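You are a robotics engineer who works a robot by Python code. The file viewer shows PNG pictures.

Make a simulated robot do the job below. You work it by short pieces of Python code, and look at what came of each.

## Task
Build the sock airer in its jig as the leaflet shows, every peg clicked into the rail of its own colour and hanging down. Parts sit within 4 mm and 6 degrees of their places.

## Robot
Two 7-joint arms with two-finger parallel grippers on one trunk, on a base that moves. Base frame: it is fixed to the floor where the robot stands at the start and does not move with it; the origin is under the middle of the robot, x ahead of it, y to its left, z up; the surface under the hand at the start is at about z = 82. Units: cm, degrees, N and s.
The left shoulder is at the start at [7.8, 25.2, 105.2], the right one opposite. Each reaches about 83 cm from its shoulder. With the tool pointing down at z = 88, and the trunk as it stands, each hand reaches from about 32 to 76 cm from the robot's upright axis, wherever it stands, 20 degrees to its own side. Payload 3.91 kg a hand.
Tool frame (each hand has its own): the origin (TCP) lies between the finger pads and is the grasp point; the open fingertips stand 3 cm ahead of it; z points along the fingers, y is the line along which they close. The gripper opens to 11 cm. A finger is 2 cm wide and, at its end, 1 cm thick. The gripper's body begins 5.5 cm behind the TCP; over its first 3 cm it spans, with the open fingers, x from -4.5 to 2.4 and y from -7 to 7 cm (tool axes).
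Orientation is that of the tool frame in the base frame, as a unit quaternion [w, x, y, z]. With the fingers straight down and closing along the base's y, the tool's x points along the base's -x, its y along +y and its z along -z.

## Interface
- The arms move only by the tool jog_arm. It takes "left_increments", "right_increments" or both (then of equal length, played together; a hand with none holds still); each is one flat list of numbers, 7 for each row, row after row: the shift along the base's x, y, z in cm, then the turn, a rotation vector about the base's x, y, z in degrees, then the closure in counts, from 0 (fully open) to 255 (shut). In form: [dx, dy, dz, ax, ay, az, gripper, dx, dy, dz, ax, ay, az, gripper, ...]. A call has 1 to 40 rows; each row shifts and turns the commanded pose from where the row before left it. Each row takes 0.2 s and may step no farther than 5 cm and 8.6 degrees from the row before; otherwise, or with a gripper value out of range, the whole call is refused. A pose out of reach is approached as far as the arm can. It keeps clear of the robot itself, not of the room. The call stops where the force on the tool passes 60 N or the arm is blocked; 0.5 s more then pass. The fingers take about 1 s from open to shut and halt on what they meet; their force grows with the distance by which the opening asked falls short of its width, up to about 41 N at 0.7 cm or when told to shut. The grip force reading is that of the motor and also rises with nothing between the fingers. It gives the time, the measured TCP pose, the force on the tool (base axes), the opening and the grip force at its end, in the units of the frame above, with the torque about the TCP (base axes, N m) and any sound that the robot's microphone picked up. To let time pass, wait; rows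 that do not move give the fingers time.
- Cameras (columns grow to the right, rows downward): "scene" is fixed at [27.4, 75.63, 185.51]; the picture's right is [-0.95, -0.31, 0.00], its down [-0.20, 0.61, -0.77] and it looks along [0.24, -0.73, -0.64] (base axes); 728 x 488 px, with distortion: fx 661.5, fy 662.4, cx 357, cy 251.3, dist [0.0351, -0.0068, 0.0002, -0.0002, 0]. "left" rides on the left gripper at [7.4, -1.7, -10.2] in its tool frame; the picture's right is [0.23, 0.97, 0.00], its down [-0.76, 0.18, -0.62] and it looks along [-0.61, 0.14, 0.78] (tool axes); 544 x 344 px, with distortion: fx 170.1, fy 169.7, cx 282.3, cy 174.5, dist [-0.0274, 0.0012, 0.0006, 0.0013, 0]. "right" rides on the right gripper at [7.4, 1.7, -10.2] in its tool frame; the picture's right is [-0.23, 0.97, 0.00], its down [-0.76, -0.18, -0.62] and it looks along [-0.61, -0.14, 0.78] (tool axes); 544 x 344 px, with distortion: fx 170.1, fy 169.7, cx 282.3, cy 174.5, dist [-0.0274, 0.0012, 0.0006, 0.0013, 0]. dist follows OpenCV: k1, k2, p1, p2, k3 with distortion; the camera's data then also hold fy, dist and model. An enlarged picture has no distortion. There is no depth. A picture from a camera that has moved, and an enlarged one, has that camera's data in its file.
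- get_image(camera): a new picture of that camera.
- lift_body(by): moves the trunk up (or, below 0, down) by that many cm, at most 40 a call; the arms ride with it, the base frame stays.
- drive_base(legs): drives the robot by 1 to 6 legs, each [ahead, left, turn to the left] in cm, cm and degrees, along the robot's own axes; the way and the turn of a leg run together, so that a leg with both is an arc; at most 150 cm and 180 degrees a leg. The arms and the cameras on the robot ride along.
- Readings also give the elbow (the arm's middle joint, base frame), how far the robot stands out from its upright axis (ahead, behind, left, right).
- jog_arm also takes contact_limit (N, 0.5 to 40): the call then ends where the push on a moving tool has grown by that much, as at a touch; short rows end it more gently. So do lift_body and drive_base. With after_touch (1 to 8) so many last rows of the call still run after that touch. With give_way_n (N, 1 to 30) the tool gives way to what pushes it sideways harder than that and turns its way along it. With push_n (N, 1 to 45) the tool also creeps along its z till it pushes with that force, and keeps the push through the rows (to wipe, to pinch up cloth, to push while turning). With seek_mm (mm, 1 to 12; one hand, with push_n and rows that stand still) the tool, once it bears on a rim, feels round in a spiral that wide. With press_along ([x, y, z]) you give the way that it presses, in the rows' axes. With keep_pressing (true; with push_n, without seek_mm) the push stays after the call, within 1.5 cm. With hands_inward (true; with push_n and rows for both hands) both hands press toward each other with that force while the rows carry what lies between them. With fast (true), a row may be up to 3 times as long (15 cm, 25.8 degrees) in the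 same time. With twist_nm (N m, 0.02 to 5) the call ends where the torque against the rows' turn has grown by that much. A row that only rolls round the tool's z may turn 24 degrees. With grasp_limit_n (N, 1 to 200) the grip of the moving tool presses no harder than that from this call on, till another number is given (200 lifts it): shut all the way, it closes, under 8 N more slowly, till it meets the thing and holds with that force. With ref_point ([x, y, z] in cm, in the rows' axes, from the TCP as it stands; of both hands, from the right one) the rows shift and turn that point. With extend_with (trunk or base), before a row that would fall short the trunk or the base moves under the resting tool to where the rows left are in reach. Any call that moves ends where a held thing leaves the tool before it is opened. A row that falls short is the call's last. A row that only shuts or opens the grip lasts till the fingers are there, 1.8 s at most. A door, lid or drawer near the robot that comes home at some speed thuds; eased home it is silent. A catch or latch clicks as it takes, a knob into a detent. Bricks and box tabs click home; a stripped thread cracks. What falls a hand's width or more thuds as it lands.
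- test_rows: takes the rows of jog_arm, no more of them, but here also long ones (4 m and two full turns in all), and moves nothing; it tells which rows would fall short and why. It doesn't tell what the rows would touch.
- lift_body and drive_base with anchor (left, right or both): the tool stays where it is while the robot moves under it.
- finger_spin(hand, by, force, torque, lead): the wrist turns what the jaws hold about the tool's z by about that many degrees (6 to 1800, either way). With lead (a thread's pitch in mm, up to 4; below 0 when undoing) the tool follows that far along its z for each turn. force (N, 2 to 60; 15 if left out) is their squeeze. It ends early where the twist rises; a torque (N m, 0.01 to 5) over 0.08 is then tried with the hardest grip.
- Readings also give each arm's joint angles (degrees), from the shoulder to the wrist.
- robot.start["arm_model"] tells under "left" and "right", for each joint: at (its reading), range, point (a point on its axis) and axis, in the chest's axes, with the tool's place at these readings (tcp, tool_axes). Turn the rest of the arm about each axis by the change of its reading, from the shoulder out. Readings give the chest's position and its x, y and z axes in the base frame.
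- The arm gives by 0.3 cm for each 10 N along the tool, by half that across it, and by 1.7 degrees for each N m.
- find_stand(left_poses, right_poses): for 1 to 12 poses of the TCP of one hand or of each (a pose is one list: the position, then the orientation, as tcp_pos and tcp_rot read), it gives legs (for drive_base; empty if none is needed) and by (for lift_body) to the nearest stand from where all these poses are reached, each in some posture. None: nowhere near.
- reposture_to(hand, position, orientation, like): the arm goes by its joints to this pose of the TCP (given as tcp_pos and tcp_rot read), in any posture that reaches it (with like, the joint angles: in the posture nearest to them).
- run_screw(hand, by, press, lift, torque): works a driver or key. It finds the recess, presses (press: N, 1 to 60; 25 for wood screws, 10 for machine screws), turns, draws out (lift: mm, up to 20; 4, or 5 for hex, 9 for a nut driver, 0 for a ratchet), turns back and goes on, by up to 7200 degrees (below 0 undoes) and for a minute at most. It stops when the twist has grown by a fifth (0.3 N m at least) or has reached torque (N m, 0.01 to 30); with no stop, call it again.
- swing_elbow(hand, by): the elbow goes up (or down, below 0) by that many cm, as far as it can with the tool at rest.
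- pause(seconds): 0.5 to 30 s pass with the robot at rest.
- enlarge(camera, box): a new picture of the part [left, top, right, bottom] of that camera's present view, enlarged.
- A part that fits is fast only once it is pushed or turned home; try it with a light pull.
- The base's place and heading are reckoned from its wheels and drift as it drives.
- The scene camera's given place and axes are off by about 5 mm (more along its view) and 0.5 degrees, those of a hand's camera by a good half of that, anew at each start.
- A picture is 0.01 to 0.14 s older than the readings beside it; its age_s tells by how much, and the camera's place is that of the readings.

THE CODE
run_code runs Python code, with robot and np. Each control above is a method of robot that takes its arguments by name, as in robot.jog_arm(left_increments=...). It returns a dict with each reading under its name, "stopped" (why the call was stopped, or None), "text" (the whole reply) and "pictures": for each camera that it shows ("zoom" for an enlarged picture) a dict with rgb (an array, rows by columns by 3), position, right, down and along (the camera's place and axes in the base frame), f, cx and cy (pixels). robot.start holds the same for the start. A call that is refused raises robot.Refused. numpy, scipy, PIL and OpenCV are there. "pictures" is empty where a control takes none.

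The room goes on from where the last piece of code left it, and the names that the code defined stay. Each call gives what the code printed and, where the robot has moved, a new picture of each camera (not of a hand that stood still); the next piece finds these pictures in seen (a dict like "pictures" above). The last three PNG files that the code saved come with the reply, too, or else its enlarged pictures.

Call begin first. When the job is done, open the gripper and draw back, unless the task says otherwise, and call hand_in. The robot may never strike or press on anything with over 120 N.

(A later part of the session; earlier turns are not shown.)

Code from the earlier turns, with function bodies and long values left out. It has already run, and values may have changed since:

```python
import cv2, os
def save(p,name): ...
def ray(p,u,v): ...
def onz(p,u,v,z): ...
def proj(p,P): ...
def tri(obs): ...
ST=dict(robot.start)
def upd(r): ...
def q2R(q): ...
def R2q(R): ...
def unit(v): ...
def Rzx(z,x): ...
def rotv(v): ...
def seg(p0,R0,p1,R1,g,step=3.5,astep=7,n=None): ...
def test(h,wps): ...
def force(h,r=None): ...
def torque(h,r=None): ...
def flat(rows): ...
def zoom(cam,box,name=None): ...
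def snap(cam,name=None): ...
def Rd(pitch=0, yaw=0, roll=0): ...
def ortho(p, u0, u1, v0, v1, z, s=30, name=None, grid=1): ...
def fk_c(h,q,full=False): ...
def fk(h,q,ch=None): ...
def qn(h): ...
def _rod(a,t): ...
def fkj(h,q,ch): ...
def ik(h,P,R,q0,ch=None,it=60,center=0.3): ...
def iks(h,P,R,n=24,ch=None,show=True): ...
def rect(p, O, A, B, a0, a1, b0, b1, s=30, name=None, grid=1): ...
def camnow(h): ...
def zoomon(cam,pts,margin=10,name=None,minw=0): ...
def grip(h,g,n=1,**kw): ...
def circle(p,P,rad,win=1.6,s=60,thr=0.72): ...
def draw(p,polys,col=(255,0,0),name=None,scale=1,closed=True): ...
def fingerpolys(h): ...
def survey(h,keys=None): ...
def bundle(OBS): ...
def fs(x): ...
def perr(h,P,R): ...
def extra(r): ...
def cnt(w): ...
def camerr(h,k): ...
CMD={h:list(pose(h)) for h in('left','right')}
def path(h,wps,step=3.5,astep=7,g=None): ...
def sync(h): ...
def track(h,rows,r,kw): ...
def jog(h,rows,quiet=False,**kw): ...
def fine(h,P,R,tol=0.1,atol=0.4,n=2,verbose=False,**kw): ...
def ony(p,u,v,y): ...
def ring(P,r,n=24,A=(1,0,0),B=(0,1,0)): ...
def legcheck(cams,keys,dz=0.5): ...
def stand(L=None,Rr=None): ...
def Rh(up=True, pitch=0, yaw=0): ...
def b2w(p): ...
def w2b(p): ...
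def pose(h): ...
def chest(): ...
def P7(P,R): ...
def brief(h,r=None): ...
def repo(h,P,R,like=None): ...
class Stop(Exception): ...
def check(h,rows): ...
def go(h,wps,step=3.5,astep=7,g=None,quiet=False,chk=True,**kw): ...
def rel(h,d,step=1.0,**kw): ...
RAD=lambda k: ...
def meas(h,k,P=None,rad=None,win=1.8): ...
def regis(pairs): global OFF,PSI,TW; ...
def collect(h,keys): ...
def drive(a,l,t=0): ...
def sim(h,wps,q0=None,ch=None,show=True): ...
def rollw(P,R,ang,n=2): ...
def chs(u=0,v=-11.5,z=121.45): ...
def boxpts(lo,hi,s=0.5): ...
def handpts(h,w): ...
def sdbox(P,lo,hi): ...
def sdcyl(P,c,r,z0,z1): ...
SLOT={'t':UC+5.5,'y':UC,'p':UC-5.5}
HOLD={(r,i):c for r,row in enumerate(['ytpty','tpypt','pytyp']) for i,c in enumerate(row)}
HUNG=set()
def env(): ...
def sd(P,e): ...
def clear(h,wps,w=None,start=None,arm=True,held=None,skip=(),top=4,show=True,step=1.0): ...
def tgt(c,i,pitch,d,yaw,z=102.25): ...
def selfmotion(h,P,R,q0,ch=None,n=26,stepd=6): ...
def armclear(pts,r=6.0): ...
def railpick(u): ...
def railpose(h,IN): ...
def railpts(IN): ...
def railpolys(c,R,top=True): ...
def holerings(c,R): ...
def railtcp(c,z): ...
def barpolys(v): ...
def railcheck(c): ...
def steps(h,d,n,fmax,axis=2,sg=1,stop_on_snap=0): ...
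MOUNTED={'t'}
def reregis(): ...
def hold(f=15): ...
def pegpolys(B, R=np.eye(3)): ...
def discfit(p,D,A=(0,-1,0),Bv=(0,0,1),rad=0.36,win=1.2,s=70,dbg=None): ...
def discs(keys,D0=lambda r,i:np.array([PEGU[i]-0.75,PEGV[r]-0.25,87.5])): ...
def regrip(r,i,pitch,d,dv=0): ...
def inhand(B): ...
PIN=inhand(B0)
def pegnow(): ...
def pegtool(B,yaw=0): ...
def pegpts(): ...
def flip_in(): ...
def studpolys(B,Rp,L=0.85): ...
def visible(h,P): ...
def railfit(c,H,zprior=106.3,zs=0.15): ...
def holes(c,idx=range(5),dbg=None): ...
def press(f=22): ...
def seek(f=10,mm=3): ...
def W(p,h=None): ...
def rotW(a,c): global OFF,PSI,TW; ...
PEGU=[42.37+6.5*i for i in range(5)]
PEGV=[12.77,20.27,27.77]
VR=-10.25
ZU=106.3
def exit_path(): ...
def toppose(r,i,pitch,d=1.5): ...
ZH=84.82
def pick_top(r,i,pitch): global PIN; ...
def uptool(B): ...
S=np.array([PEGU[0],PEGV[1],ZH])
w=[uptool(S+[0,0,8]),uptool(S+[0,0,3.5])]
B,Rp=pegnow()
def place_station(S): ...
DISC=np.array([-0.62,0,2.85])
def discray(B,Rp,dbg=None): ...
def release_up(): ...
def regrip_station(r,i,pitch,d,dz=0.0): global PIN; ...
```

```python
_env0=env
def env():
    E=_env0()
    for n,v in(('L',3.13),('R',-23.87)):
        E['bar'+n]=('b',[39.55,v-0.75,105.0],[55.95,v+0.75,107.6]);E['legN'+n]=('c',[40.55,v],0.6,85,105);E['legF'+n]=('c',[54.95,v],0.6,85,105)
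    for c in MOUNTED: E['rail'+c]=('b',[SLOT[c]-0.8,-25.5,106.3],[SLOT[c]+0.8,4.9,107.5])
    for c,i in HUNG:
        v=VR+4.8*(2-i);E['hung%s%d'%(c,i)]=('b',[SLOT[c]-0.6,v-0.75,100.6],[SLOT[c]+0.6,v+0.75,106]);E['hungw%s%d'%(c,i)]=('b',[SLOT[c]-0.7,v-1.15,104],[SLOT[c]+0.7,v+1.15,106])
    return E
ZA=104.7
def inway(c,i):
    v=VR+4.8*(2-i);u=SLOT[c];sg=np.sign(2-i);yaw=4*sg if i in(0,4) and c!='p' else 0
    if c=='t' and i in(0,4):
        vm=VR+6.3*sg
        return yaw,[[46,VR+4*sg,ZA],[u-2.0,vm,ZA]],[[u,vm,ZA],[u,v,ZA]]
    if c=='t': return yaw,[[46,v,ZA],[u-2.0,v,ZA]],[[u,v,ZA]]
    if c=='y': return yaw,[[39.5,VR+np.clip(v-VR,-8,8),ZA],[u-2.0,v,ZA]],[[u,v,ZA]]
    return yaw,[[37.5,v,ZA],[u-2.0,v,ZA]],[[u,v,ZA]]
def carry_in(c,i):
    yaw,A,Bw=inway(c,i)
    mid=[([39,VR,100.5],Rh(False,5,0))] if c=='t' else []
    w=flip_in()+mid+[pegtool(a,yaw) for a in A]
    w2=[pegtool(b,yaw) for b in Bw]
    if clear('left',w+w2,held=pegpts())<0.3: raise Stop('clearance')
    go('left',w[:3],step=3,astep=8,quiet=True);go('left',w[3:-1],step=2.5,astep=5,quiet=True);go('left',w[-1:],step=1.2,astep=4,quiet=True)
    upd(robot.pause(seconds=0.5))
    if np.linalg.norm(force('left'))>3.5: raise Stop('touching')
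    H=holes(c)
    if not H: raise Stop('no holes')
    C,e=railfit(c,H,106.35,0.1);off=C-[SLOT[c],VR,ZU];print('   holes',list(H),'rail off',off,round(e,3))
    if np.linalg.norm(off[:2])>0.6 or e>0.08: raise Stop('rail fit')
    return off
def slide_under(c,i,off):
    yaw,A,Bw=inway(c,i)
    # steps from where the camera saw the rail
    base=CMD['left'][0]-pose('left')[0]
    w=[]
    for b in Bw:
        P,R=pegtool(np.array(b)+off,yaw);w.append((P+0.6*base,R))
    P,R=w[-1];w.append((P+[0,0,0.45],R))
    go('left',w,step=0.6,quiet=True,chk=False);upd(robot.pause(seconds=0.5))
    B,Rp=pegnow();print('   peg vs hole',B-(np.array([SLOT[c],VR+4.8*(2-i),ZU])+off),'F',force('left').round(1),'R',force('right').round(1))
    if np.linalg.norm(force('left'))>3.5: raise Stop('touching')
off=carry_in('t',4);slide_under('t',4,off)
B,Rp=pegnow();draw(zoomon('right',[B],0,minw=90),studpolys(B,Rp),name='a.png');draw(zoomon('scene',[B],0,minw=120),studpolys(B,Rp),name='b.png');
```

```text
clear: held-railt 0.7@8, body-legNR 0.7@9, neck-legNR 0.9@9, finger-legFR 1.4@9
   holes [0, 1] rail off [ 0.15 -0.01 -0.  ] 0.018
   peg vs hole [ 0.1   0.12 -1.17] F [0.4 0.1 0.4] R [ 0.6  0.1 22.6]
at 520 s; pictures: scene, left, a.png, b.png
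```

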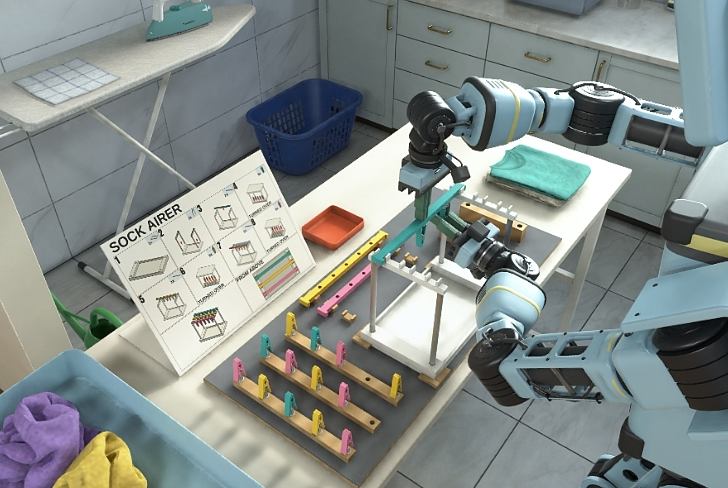

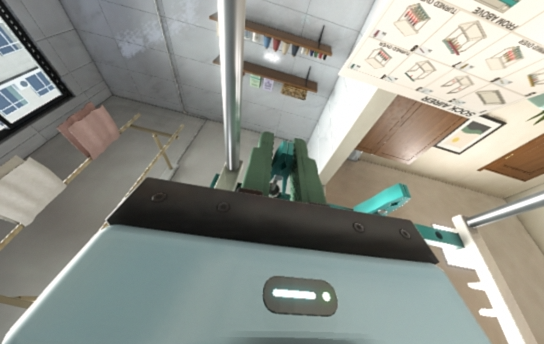

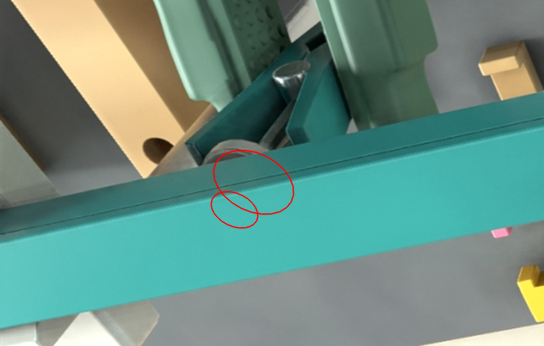

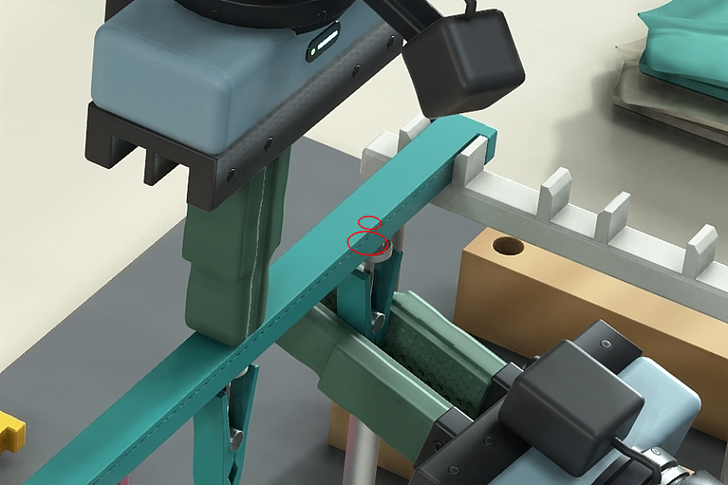

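```python
def insert(c,i,off,mm=3):
    if force('right')[2]<17: press(22)
    r=jog('left',[[0]*6+[255]]*3,quiet=True,push_n=10,seek_mm=mm,press_along=[0,0,1])
    B,Rp=pegnow();print('   end vs hole',B-(np.array([SLOT[c],VR+4.8*(2-i),ZU])+off),'R',force('right').round(1))
    return 'snap' in r['text'] or 'click' in r['text']
ok=insert('t',4,off);print(ok)
B,Rp=pegnow();draw(zoomon('left',[B-[0,0,2]],0,minw=100),pegpolys(B,Rp),name='a.png');zoomon('scene',[B],0,minw=120,name='b.png');
```

```text
>> the left tool went since the first touch: [0.03, -0.02, 0.48] | heard: snap | stopped in row 3 (left hand): it sank and bears again, or is held from two sides; the commanded pose is now the measured one
L t=522 [ 53.14 -19.86 102.21] z [ 0.96 -0.07  0.26] F [ 0.7 -2.1 -6.2] T [ 0.06  0.07 -0.01] open 1.6 gf 40.8 q [54, -1, -83, 72, -62, -72, 103] stopped in row 3 (left hand): it sank and bears again, or is held from two sides; the commanded pose is now the measured one
   end vs hole [-0.03  0.06 -0.19] R [-0.7 -0.  22.3]
True
at 523 s; pictures: scene, left, a.png, b.png
```

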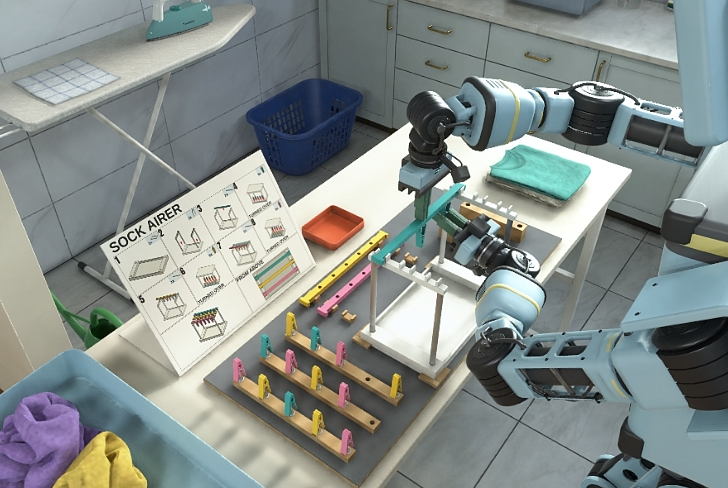

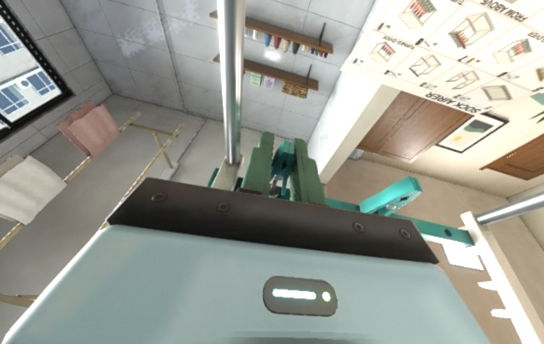

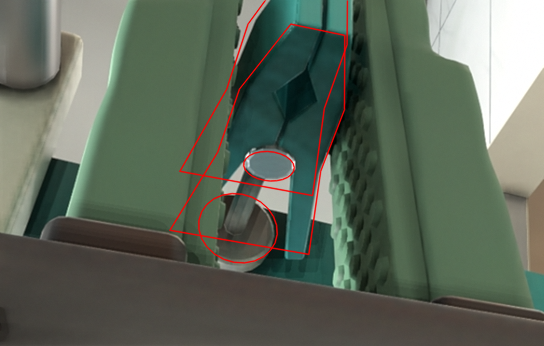

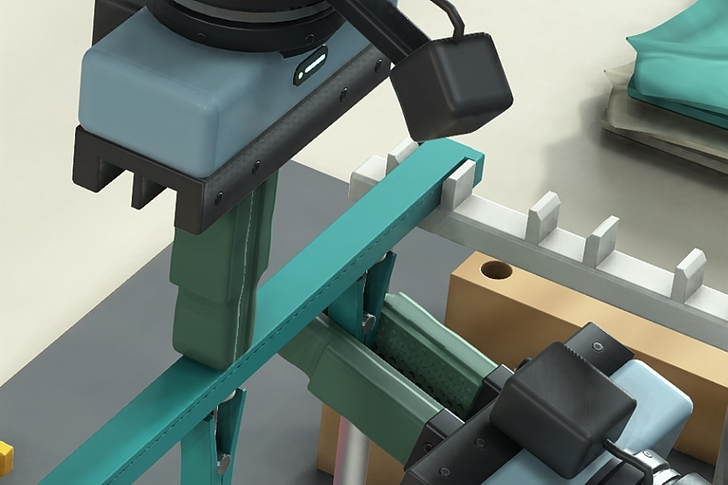

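```python
def pulltest():
    z0=pose('left')[0][2]
    jog('left',[[0,0,-0.15,0,0,0,255]]*2+[[0]*6+[255]]*3,quiet=True);F=force('left');dz=pose('left')[0][2]-z0
    print('   pull',F.round(1),'moved',round(dz,2))
    jog('left',[[0,0,0.25,0,0,0,255]]+[[0]*6+[255]]*2,quiet=True)
    return F[2]>1.5
def withdraw(c,i):
    grip('left',cnt(2.7),n=2,quiet=True);sync('left');HUNG.add((c,i))
    t,R=CMD['left'];sg=np.sign(2-i)
    if c=='t' and i in(0,4):
        R1=Rh(False,6,4*sg);t1=np.array([t[0],t[1],98.8])
        w=[(t-[0,0,1],R),(t1,R1),([t[0],VR+6*sg,98.8],R1),([46,VR+3*sg,99.5],Rh(False,5,0)),([39,VR,100.5],Rh(False,5,0))]
    else:
        d=PIN[0][2];t1=t-(4.6-min(d,2.4)+ (1 if c=='t' else 0))*R[:,2]-[0,0,0.5]
        w=[(t1,R)]
        if c=='t': w+=[([39,VR,100.5],Rh(False,5,0))]
        elif c=='y': w+=[([37,VR+np.clip(t[1]-VR,-8,8),100.5],Rh(False,0,0))]
        else: w+=[([35.5,t[1],100.5],Rh(False,0,0))]
    n=len(w);w+=exit_path()
    sk=('hung%s%d'%(c,i),'hungw%s%d'%(c,i))
    if clear('left',w,skip=sk)<0.2 or clear('left',w,arm=False,show=False)<0.1: raise Stop('clearance')
    go('left',w[:n-1],step=0.9,astep=3,quiet=True);go('left',w[n-1:],step=3.5,astep=8,quiet=True)
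print(pulltest());withdraw('t',4)
zoom('scene',[360,170,500,290],'a.png');brief('left');brief('right')
```

```text
pull [ 1.5 -0.4  5.5] moved 0.03
True
clear: cam-legNR 0.7@1, motor-barR 0.8@0, finger-legFR 1.0@0, body-legNR 1.0@1
L t=538 [ 43.03  20.49 104.17] z [ 1. -0.  0.] F [-0.7  0.1  0.2] T [-0.01  0.01  0.03] open 2.69 gf 0.0 q [70, 72, -106, 128, -47, -69, -62] 
R t=538 [ 53.32 -10.4  110.47] z [ 0.01  0.01 -1.  ] F [-0.5  0.  22.4] T [-0.01  0.08  0.02] open 0.01 gf 31.9 q [98, 0, -84, 55, -93, 95, -125]
at 538 s; pictures: scene, left, a.png
```

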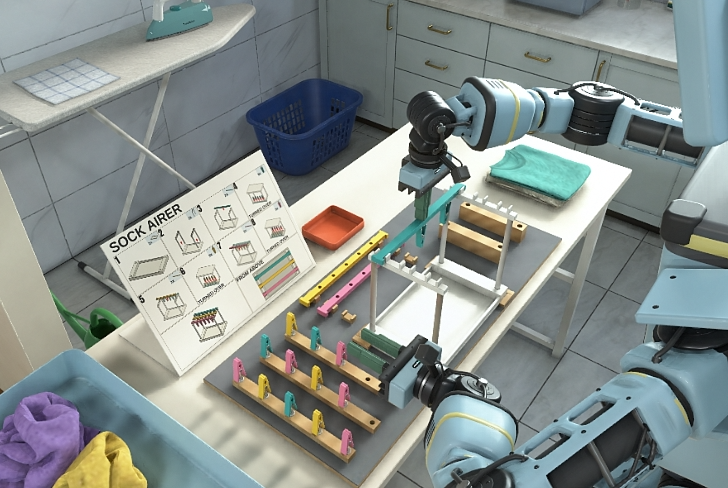

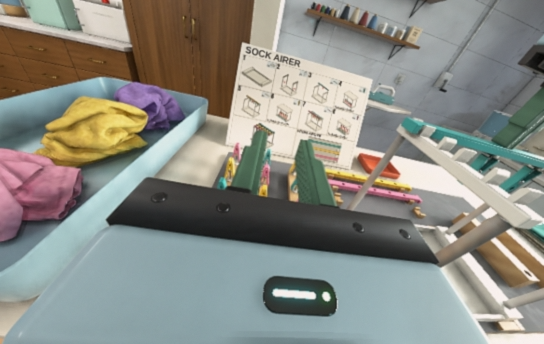

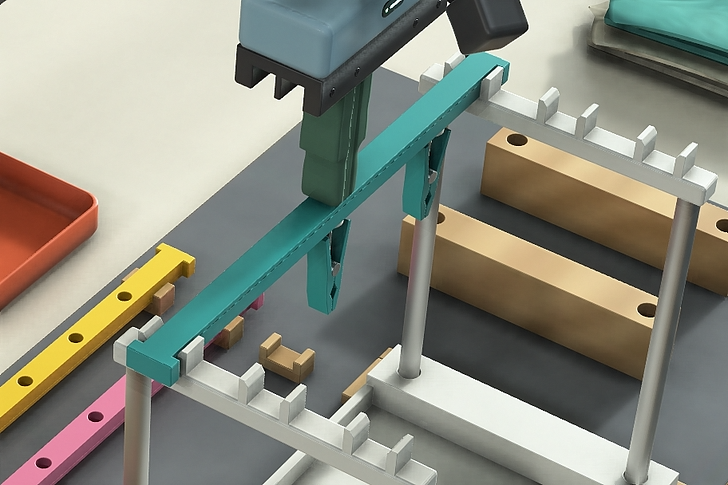

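```python
def place_station(S):
    w=[uptool(S+[0,0,8]),uptool(S+[0,0,6.5])]
    if clear('left',w,held=pegpts(),show=False)<0.5: raise Stop('clearance')
    go('left',w,step=2.5,quiet=True);upd(robot.pause(seconds=0.5))
    X=meas('left','s',S,0.475,1.2);B,Rp=pegnow();print('   hole',X,'peg',B)
    if X is None: raise Stop('no hole')
    T=np.array([0.5*(X[0]+S[0])+0.08,0.5*(X[1]+S[1]),S[2]+1.25]);P,R=uptool(T)
    go('left',[(P,R)],step=1.2,quiet=True,chk=False);fine('left',P,R,tol=0.12)
    r=jog('left',[[0]*6+[255]]*3,quiet=True,push_n=6,seek_mm=4,press_along=[0,0,-1]);B,Rp=pegnow();print('   seated',B-S)
    draw(zoomon('left',[B+[0,0,2]],0,minw=100),pegpolys(B,Rp),name='b.png')
    if B[2]-S[2]>0.3: raise Stop('not seated')
def transfer(r,i,sr=1):
    pitch={1:75,2:75,3:68,4:58}[i];P,R=toppose(r,i,pitch);c=HOLD[(r,i)]
    w=[([46,20,104],Rh(True,-40)),(P+[0,0,7],R)]
    if clear('left',w+[(P,R)],3.0,skip=('peg%d%d'%(r,i),'pegw%d%d'%(r,i)))<0.5: raise Stop('clearance')
    t=check('left',path('left',w+[(P,R)]))
    if t: raise Stop(t)
    go('left',w,g=cnt(3.0),step=3,astep=7,quiet=True)
    pick_top(r,i,pitch);os.replace('a.png','c.png')
    place_station(np.array([PEGU[0],PEGV[sr],ZH]));release_up();HOLD[(sr,0)]=c
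transfer(2,2);regrip_station(1,0,15,0.2)
```

```text
clear: finger-strip2 2.8@2, finger-peg12 3.8@2, finger-pegw12 3.9@2, finger-peg21 4.4@2
L t=545 [55.   27.63 90.83] z [ 0.26 -0.   -0.97] F [0.3 0.2 0.9] T [ 0.03 -0.01 -0.02] open 1.48 gf 41.5 q [89, 49, -107, 73, 84, -53, -152] 
   hole None peg [42.37 20.02 91.14]
Traceback (most recent call last):
  File "code89", line 21, in <module>
    transfer(2,2);regrip_station(1,0,15,0.2)
    ~~~~~~~~^^^^^
  File "code89", line 20, in transfer
    place_station(np.array([PEGU[0],PEGV[sr],ZH]));release_up();HOLD[(sr,0)]=c
    ~~~~~~~~~~~~~^^^^^^^^^^^^^^^^^^^^^^^^^^^^^^^^^
  File "code89", line 6, in place_station
    if X is None: raise Stop('no hole')
                  ^^^^^^^^^^^^^^^^^^^^^
Stop: no hole
at 550 s; pictures: scene, left, c.png
```

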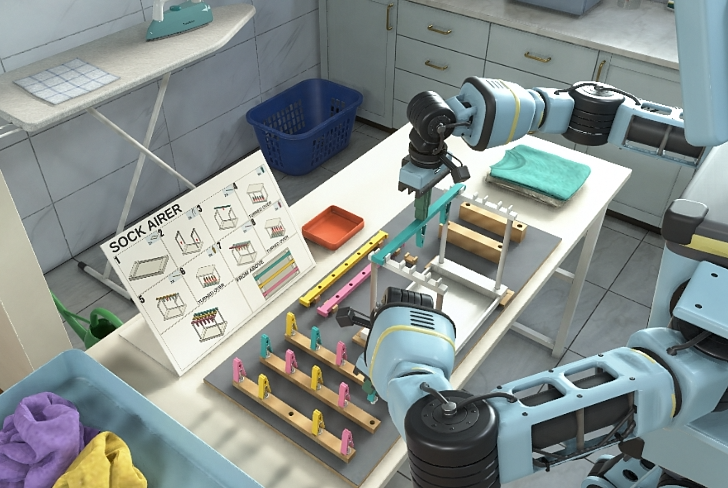

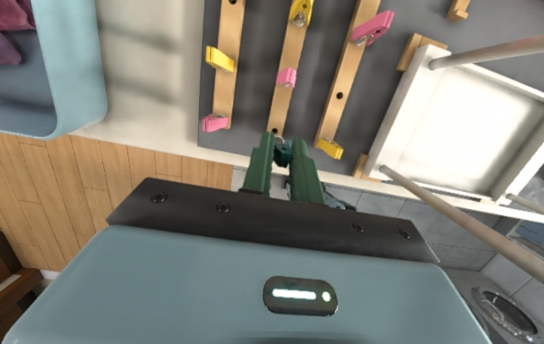

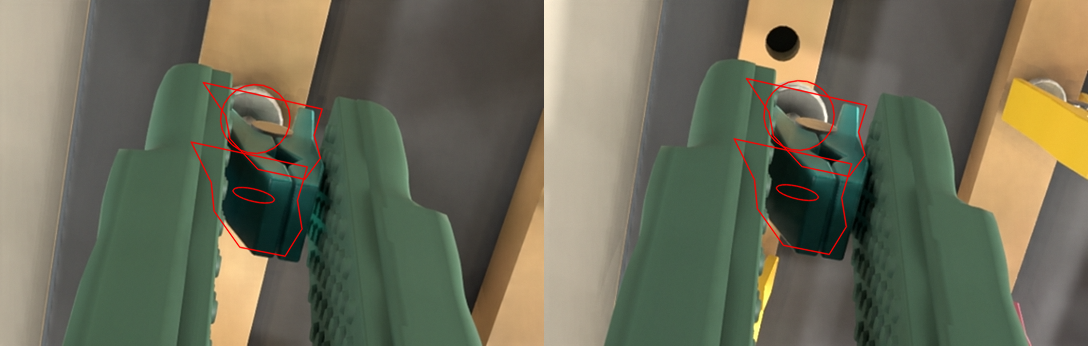

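```python
def place_station(S):
    w=[uptool(S+[-1.5,0,8]),uptool(S+[-1.5,0,5])]
    if clear('left',w,held=pegpts(),show=False)<0.5: raise Stop('clearance')
    go('left',w,step=2.5,quiet=True);upd(robot.pause(seconds=0.5))
    X=meas('left','s',S,0.475,1.2);B,Rp=pegnow();print('   hole',X,'peg',B)
    if X is None: raise Stop('no hole')
    T=np.array([0.5*(X[0]+S[0])+0.05,0.5*(X[1]+S[1]),S[2]+1.25]);P,R=uptool(T)
    go('left',[(P+[0,0,1],R),(P,R)],step=1.0,quiet=True,chk=False);fine('left',P,R,tol=0.12)
    r=jog('left',[[0]*6+[255]]*3,quiet=True,push_n=6,seek_mm=4,press_along=[0,0,-1]);B,Rp=pegnow();print('   seated',B-S)
    draw(zoomon('left',[B+[0,0,2]],0,minw=100),pegpolys(B,Rp),name='b.png')
    if B[2]-S[2]>0.3: raise Stop('not seated')
place_station(np.array([PEGU[0],PEGV[1],ZH]));release_up();HOLD[(1,0)]='t'
regrip_station(1,0,15,0.2)
```

```text
hole [42.27 20.43 84.82] peg [40.96 20.2  89.78]
   >> the left tool went since the first touch: [0.09, 0.26, 0.32]
   seated [-0.05  0.18  0.32]
Traceback (most recent call last):
  File "code90", line 12, in <module>
    place_station(np.array([PEGU[0],PEGV[1],ZH]));release_up();HOLD[(1,0)]='t'
    ~~~~~~~~~~~~~^^^^^^^^^^^^^^^^^^^^^^^^^^^^^^^^
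  File "code90", line 11, in place_station
    if B[2]-S[2]>0.3: raise Stop('not seated')
                      ^^^^^^^^^^^^^^^^^^^^^^^^
Stop: not seated
at 572 s; pictures: scene, left, b.png
```

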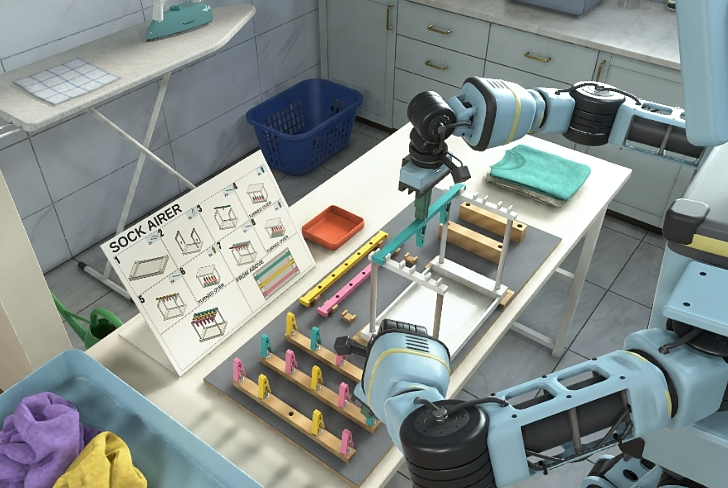

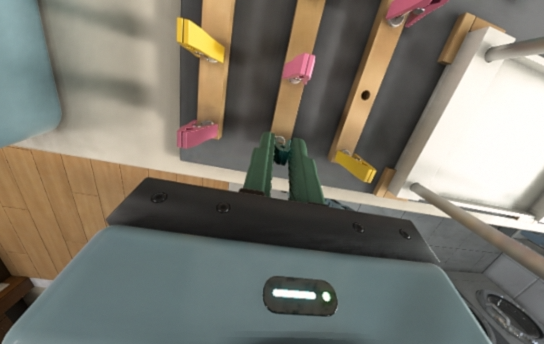

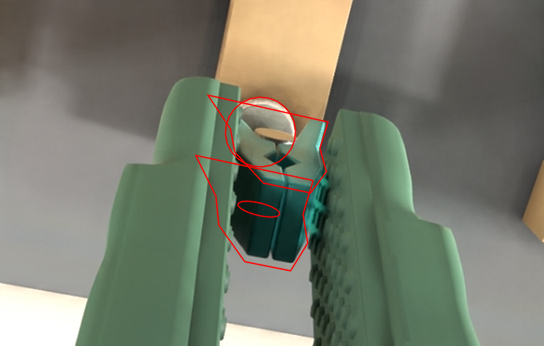

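```python
brief('left')
r=jog('left',[[0]*6+[255]]*6,push_n=2,press_along=[0,0,-1]);B,Rp=pegnow();S=np.array([PEGU[0],PEGV[1],ZH]);print(B-S)
zoomon('scene',[S+[0,0,2]],0,minw=120,name='a.png')
if B[2]-S[2]<0.25:
    release_up();HOLD[(1,0)]='t'
    draw(zoomon('scene',[S+[0,0,2]],0,minw=120),pegpolys(S),name='b.png');draw(zoomon('left',[S+[0,0,3]],0,minw=100),pegpolys(S),name='c.png')
```

```text
L t=572 [41.97 20.56 91.15] z [ 0.26 -0.02 -0.97] F [-4.8 -5.1  7.2] T [-0.22  0.22 -0.02] open 1.42 gf 41.1 q [90, 61, -110, 110, 63, -57, -121] 
L t=574 [42.1  20.57 91.23] z [ 0.26 -0.01 -0.97] F [-1.4 -4.7  0.8] T [-0.25  0.09  0.01] open 1.42 gf 41.2 q [90, 61, -110, 110, 63, -57, -121] 
[0.1  0.21 0.4 ]
at 574 s; pictures: scene, a.png
```

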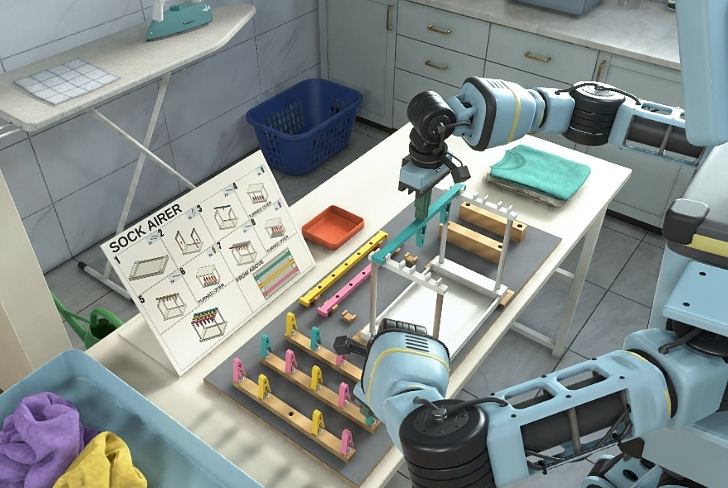

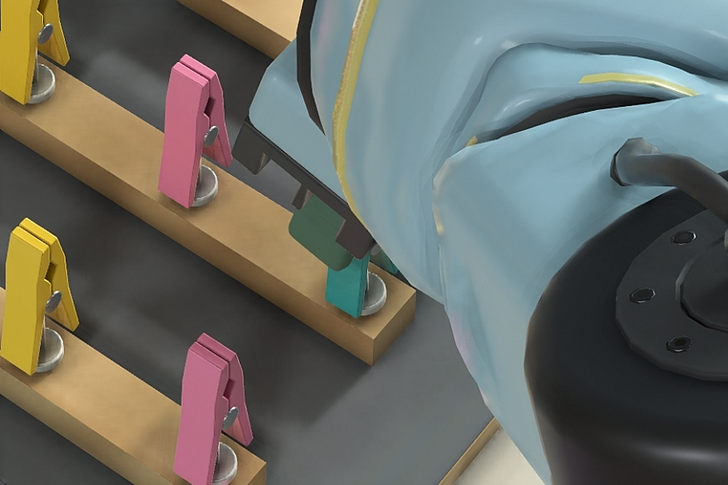

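```python
sync('left');rel('left',[0,-0.2,0]);release_up();HOLD[(1,0)]='t'
draw(zoomon('left',[S+[0,0,3]],0,minw=100),pegpolys(S),name='c.png')
regrip_station(1,0,15,0.2)
```

```text
L t=574 [42.1  20.53 91.23] z [ 0.26 -0.01 -0.97] F [-1.2 -1.5  3.8] T [-0.05  0.13  0.02] open 1.42 gf 41.6 q [90, 61, -110, 110, 63, -58, -121] 
clear: finger-strip1 2.2@2, motor-board 2.7@2, finger-peg11 3.0@2, finger-pegw11 3.3@2
   disc off [0.   0.07 0.01] min [0.01 0.07 0.  ] 0.37 0.007 78 True
L t=584 [42.27 20.39 88.69] z [ 0.97 -0.   -0.26] F [ 0.4  0.3 -0.1] T [-0.03 -0.   -0.01] open 1.63 gf 41.3 q [60, 61, -110, 112, -44, -64, -55] 
   disc off [ 0.   -0.1   0.07] min [ 0.03 -0.11  0.03] 0.38 0.006 36 True
PIN [-3.67  0.11  1.13]
at 587 s; pictures: scene, left, c.png, a.png
```

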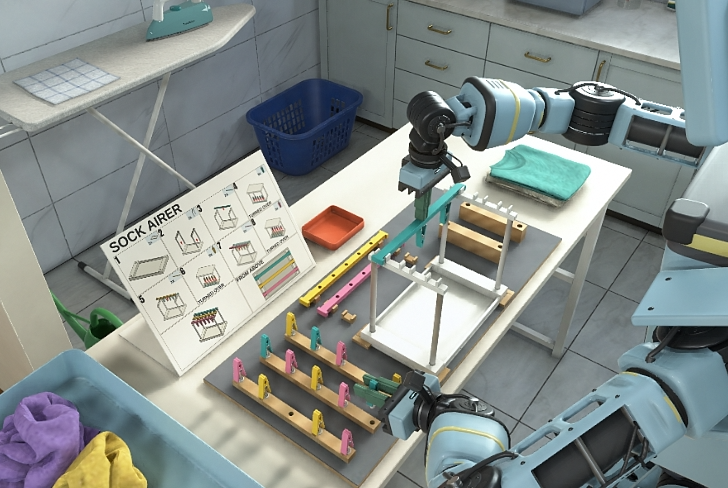

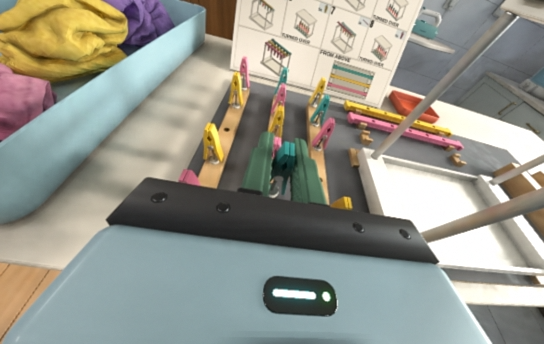

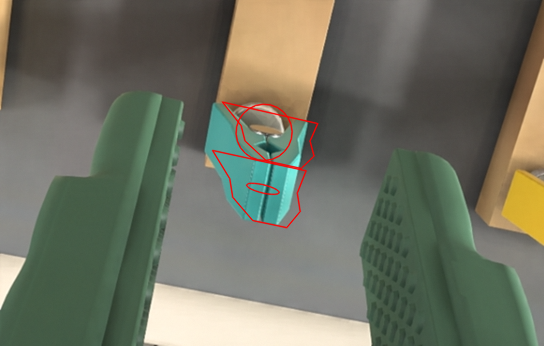

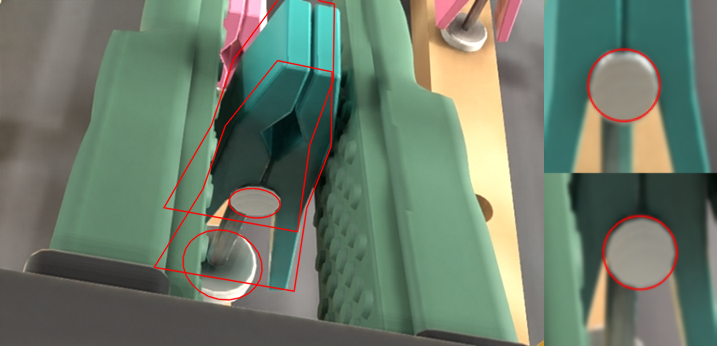

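```python
def hang(c,i):
    off=carry_in(c,i);slide_under(c,i,off)
    ok=insert(c,i,off)
    B,Rp=pegnow();draw(zoomon('left',[B-[0,0,2]],0,minw=100),pegpolys(B,Rp),name='a.png')
    if not ok: raise Stop('no snap')
    if not pulltest(): raise Stop('pull test')
    withdraw(c,i);zoom('scene',[360,170,500,290],'b.png')
hang('t',0)
```

```text
clear: held-railt 0.7@8, body-legNL 0.8@9, neck-legNL 0.9@9, finger-legFL 1.3@9
   holes [3] rail off [-0.13 -0.13  0.05] 0.0
   peg vs hole [ 0.07  0.04 -1.36] F [-0.7 -0.4  0.9] R [ 0.1 -0.3 21.9]
   >> the left tool went since the first touch: [0.17, 0.2, 0.78] | heard: snap | stopped in row 3 (left hand): it sank and bears again, or is held from two sides; the commanded pose is now the measured one
L t=609 [ 53.16  -0.61 102.33] z [0.96 0.07 0.25] F [ 1.  -1.1 -8.2] T [-0.03  0.04 -0.01] open 1.6 gf 40.9 q [49, 25, -77, 95, -61, -74, 101] stopped in row 3 (left hand): it sank and bears again, or is held from two sides; the commanded pose is now the measured one
   end vs hole [ 0.19  0.27 -0.19] R [-1.2 -1.9 21.1]
   pull [1.9 1.3 5.3] moved -0.05
clear: motor-barL 0.7@0, body-legNL 0.8@0, finger-legFL 0.8@0, neck-legNL 0.8@1
at 624 s; pictures: scene, left, a.png, b.png
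```

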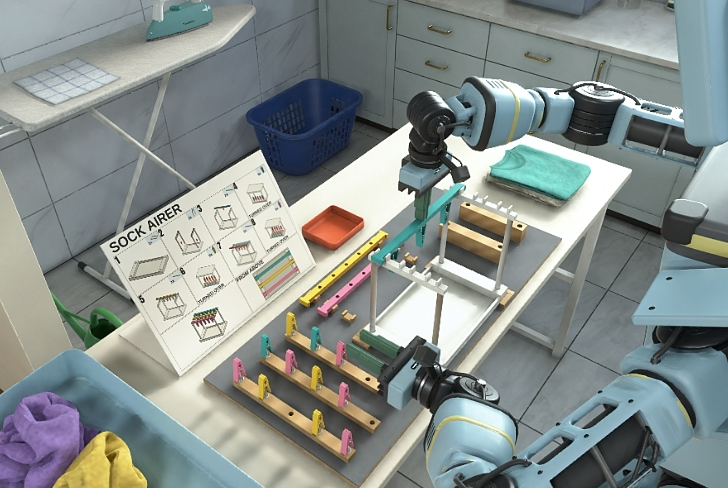

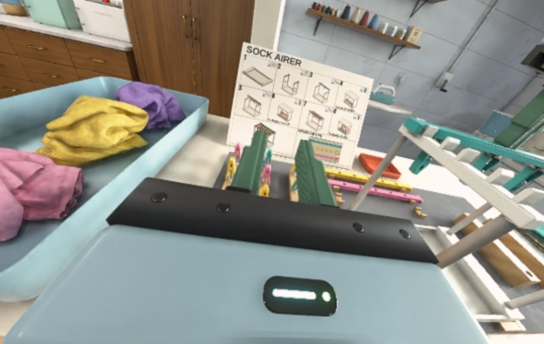

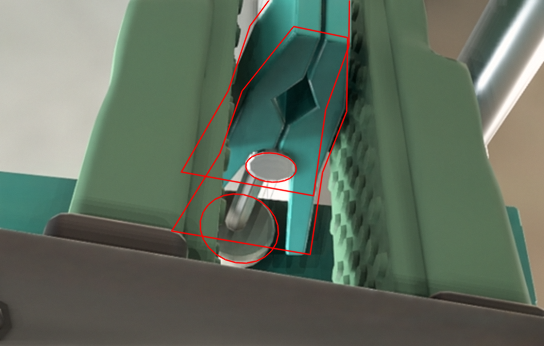

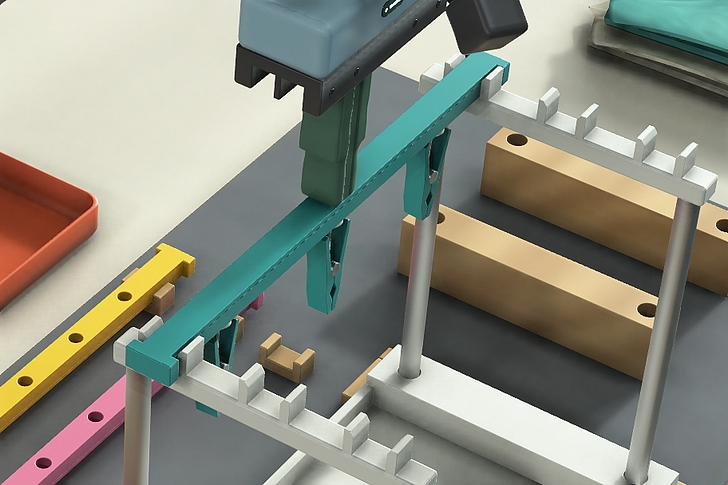

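```python
def place_station(S):
    w=[uptool(S+[-1.5,0,8]),uptool(S+[-1.5,0,5])]
    if clear('left',w,held=pegpts(),show=False)<0.5: raise Stop('clearance')
    go('left',w,step=2.5,quiet=True);upd(robot.pause(seconds=0.5))
    X=meas('left','s',S,0.475,1.2);B,Rp=pegnow();print('   hole',X,'peg',B)
    if X is None: raise Stop('no hole')
    T=np.array([0.5*(X[0]+S[0])+0.05,0.5*(X[1]+S[1]),S[2]+1.25]);P,R=uptool(T)
    go('left',[(P+[0,0,1],R),(P,R)],step=1.0,quiet=True,chk=False);fine('left',P,R,tol=0.12)
    jog('left',[[0,0,-0.15,0,0,0,255]]*6+[[0]*6+[255]]*3,quiet=True);B,Rp=pegnow();print('   tried',B-S,force('left').round(1))
    if B[2]-S[2]>0.62:
        rel('left',[0,0,0.6],step=0.3,quiet=True)
        r=jog('left',[[0]*6+[255]]*3,quiet=True,push_n=6,seek_mm=4,press_along=[0,0,-1])
    else:
        rel('left',[0,0,S[2]+0.02-B[2]],step=0.15,quiet=True);upd(robot.pause(seconds=0.5))
    B,Rp=pegnow();print('   seated',B-S,force('left').round(1))
    draw(zoomon('left',[B+[0,0,2]],0,minw=100),pegpolys(B,Rp),name='b.png')
    if B[2]-S[2]>0.3: raise Stop('not seated')
ENDS={'t':[[0.12,0.0,-0.15],[0.12,0.05,-0.19],[0.06,0.14,-0.14]]}
def carry_in(c,i):
    yaw,A,Bw=inway(c,i)
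    mid=[([39,VR,100.5],Rh(False,5,0))] if c=='t' else []
    w=flip_in()+mid+[pegtool(a,yaw) for a in A]
    w2=[pegtool(b,yaw) for b in Bw]
    if clear('left',w+w2,held=pegpts())<0.3: raise Stop('clearance')
    go('left',w[:3],step=3,astep=8,quiet=True);go('left',w[3:-1],step=2.5,astep=5,quiet=True);go('left',w[-1:],step=1.2,astep=4,quiet=True)
    upd(robot.pause(seconds=0.5))
    if np.linalg.norm(force('left'))>3.5: raise Stop('touching')
    H=holes(c);off=None
    if H:
        C,e=railfit(c,H,106.35,0.1);off=C-[SLOT[c],VR,ZU];print('   holes',list(H),'rail off',off,round(e,3))
        if np.linalg.norm(off[:2])>0.6 or e>0.08: raise Stop('rail fit')
    if ENDS.get(c):
        pr=np.mean(ENDS[c],0)*[1,1,0];k=0 if off is None else (0.2 if len(H)==1 else 0.45)
        off=pr if off is None else pr+k*(off-pr)
    if off is None: raise Stop('no holes')
    return off
def insert(c,i,off,mm=3.5):
    if force('right')[2]<17: press(22)
    r=jog('left',[[0]*6+[255]]*3,quiet=True,push_n=10,seek_mm=mm,press_along=[0,0,1])
    B,Rp=pegnow();e=B-np.array([SLOT[c],VR+4.8*(2-i),ZU]);print('   end vs nominal',e,'aimed',off,'R',force('right').round(1))
    ok='snap' in r['text'] or 'click' in r['text']
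    if ok: ENDS.setdefault(c,[]).append(e)
    return ok
transfer(0,3);regrip_station(1,0,10,1.0)
```

```text
clear: body-railt 2.3@1, wrist-railt 2.6@2, finger-strip0 2.8@2, body-barL 3.1@1
L t=633 [61.4  12.73 90.58] z [ 0.38 -0.   -0.93] F [-0.2 -0.6 -0.1] T [-0.06  0.01  0.  ] open 1.54 gf 41.4 q [85, 30, -102, 65, 72, -53, -136] 
   hole [42.25 20.35 84.82] peg [40.99 20.42 89.83]
   tried [0.   0.05 0.27] [-1.1 -0.8 -0.8]
   seated [-0.02  0.1   0.  ] [-0.7 -0.5  3.1]
clear: motor-board 2.3@2, finger-strip1 2.6@2, motor-table 3.3@2, finger-pegw00 3.3@2
   disc off [0.   0.15 0.07] min [0.04 0.14 0.03] 0.37 0.008 84 True
L t=653 [41.39 20.39 88.87] z [ 0.99  0.   -0.17] F [-0.8 -1.   2.5] T [-0.06  0.01  0.01] open 1.55 gf 40.8 q [56, 61, -108, 111, -51, -69, -53] 
   disc off [ 0.   -0.08  0.08] min [ 0.03 -0.09  0.05] 0.38 0.005 52 True
PIN [-3.73  0.09  1.71]
at 656 s; pictures: scene, left, c.png, b.png, a.png
```

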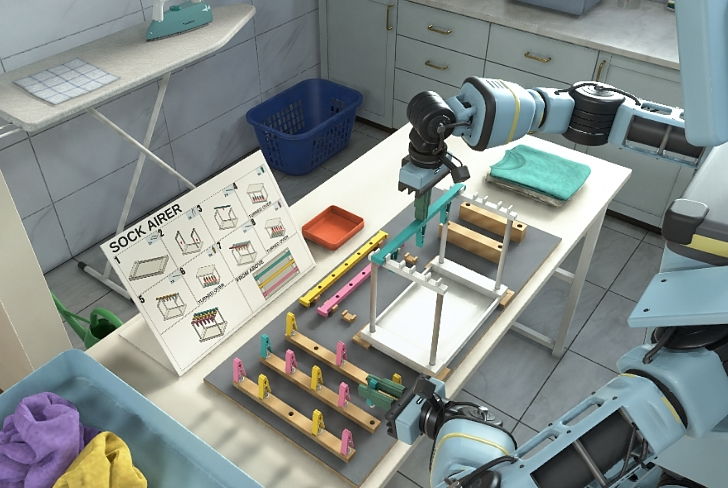

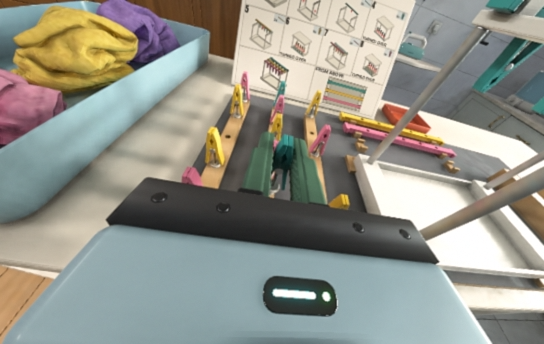

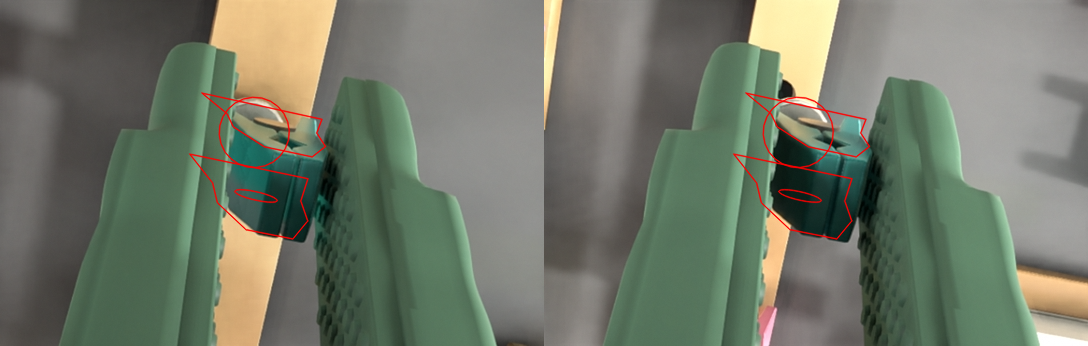

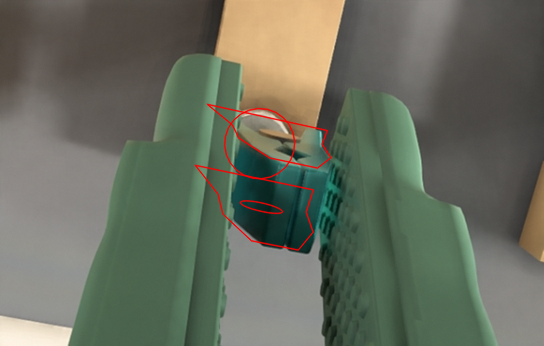

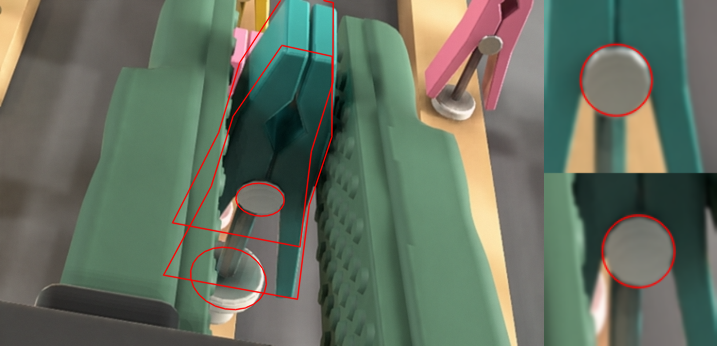

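```python
hang('t',1)
```

```text
clear: held-railt 0.7@8, finger-hungt2 1.7@8, finger-hungt0 1.9@8, finger-legNL 2.0@4
   holes [3] rail off [-0.11 -0.14  0.05] 0.0
   peg vs hole [-0.12  0.05 -1.24] F [-0.4  0.4 -0.2] R [-0.2  0.2 21.8]
   >> the left tool went since the first touch: [-0.04, -0.01, 0.5] | heard: snap | stopped in row 3 (left hand): it sank and bears again, or is held from two sides; the commanded pose is now the measured one
L t=673 [ 52.06  -5.59 102.14] z [ 0.99 -0.01  0.16] F [-1.  -0.4 -5.2] T [-0.05 -0.03  0.01] open 1.54 gf 40.7 q [48, 22, -77, 97, -55, -71, 95] stopped in row 3 (left hand): it sank and bears again, or is held from two sides; the commanded pose is now the measured one
   end vs nominal [-0.09 -0.07 -0.2 ] aimed [0.06 0.02 0.01] R [-0.1  0.1 22.4]
   pull [ 0.6 -0.9  5. ] moved -0.02
clear: finger-hungt2 1.0@0, finger-hungwt2 1.1@0, finger-hungwt0 1.2@0, finger-hungt0 1.3@0
at 686 s; pictures: scene, left, a.png, b.png
```

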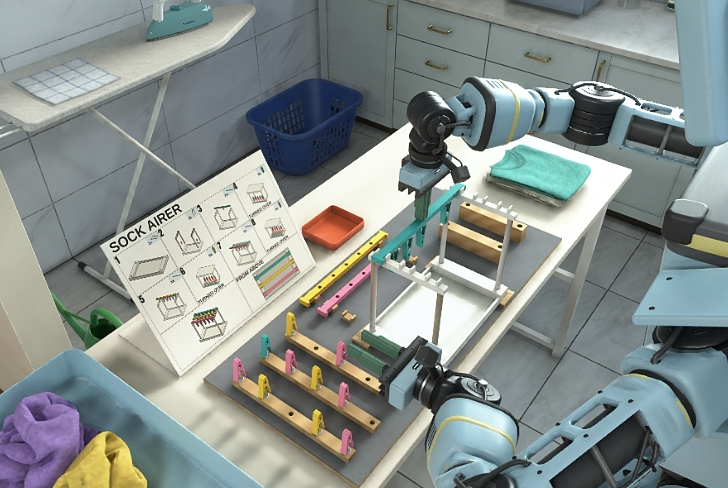

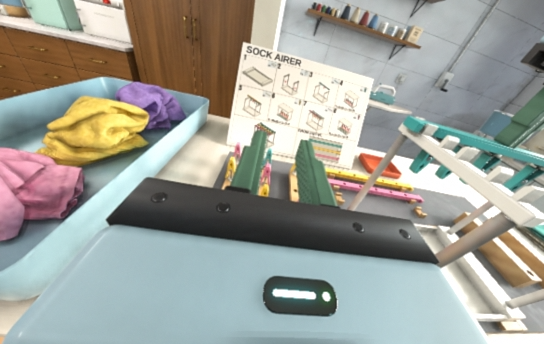

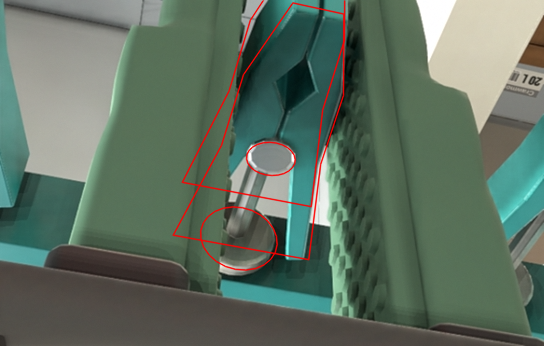

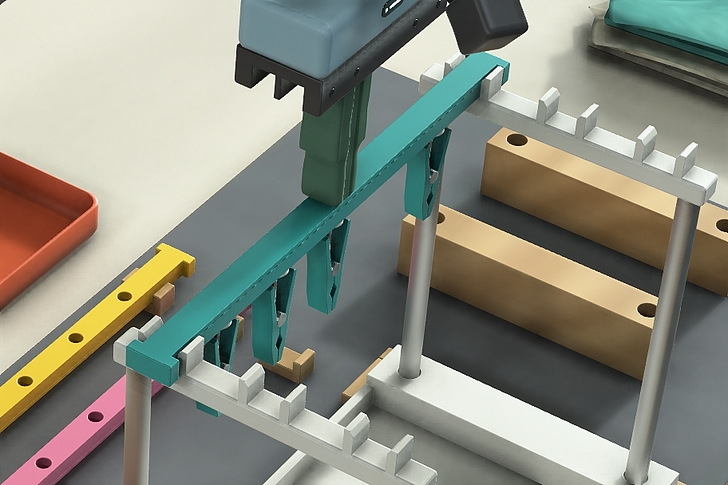

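```python
transfer(1,4);regrip_station(1,0,10,1.0)
```

```text
clear: motor-peg13 2.5@2, finger-strip1 2.8@2, finger-peg13 3.5@2, body-peg13 3.6@2
L t=694 [67.72 20.08 90.66] z [ 0.53 -0.   -0.85] F [0.4 0.9 0. ] T [-0.05  0.02 -0.02] open 1.54 gf 40.5 q [82, 28, -98, 45, 76, -40, -154] 
   hole None peg [40.66 20.17 89.89]
Traceback (most recent call last):
  File "code96", line 1, in <module>
    transfer(1,4);regrip_station(1,0,10,1.0)
    ~~~~~~~~^^^^^
  File "code89", line 20, in transfer
    place_station(np.array([PEGU[0],PEGV[sr],ZH]));release_up();HOLD[(sr,0)]=c
    ~~~~~~~~~~~~~^^^^^^^^^^^^^^^^^^^^^^^^^^^^^^^^^
  File "code94", line 6, in place_station
    if X is None: raise Stop('no hole')
                  ^^^^^^^^^^^^^^^^^^^^^
Stop: no hole
at 700 s; pictures: scene, left, c.png
```

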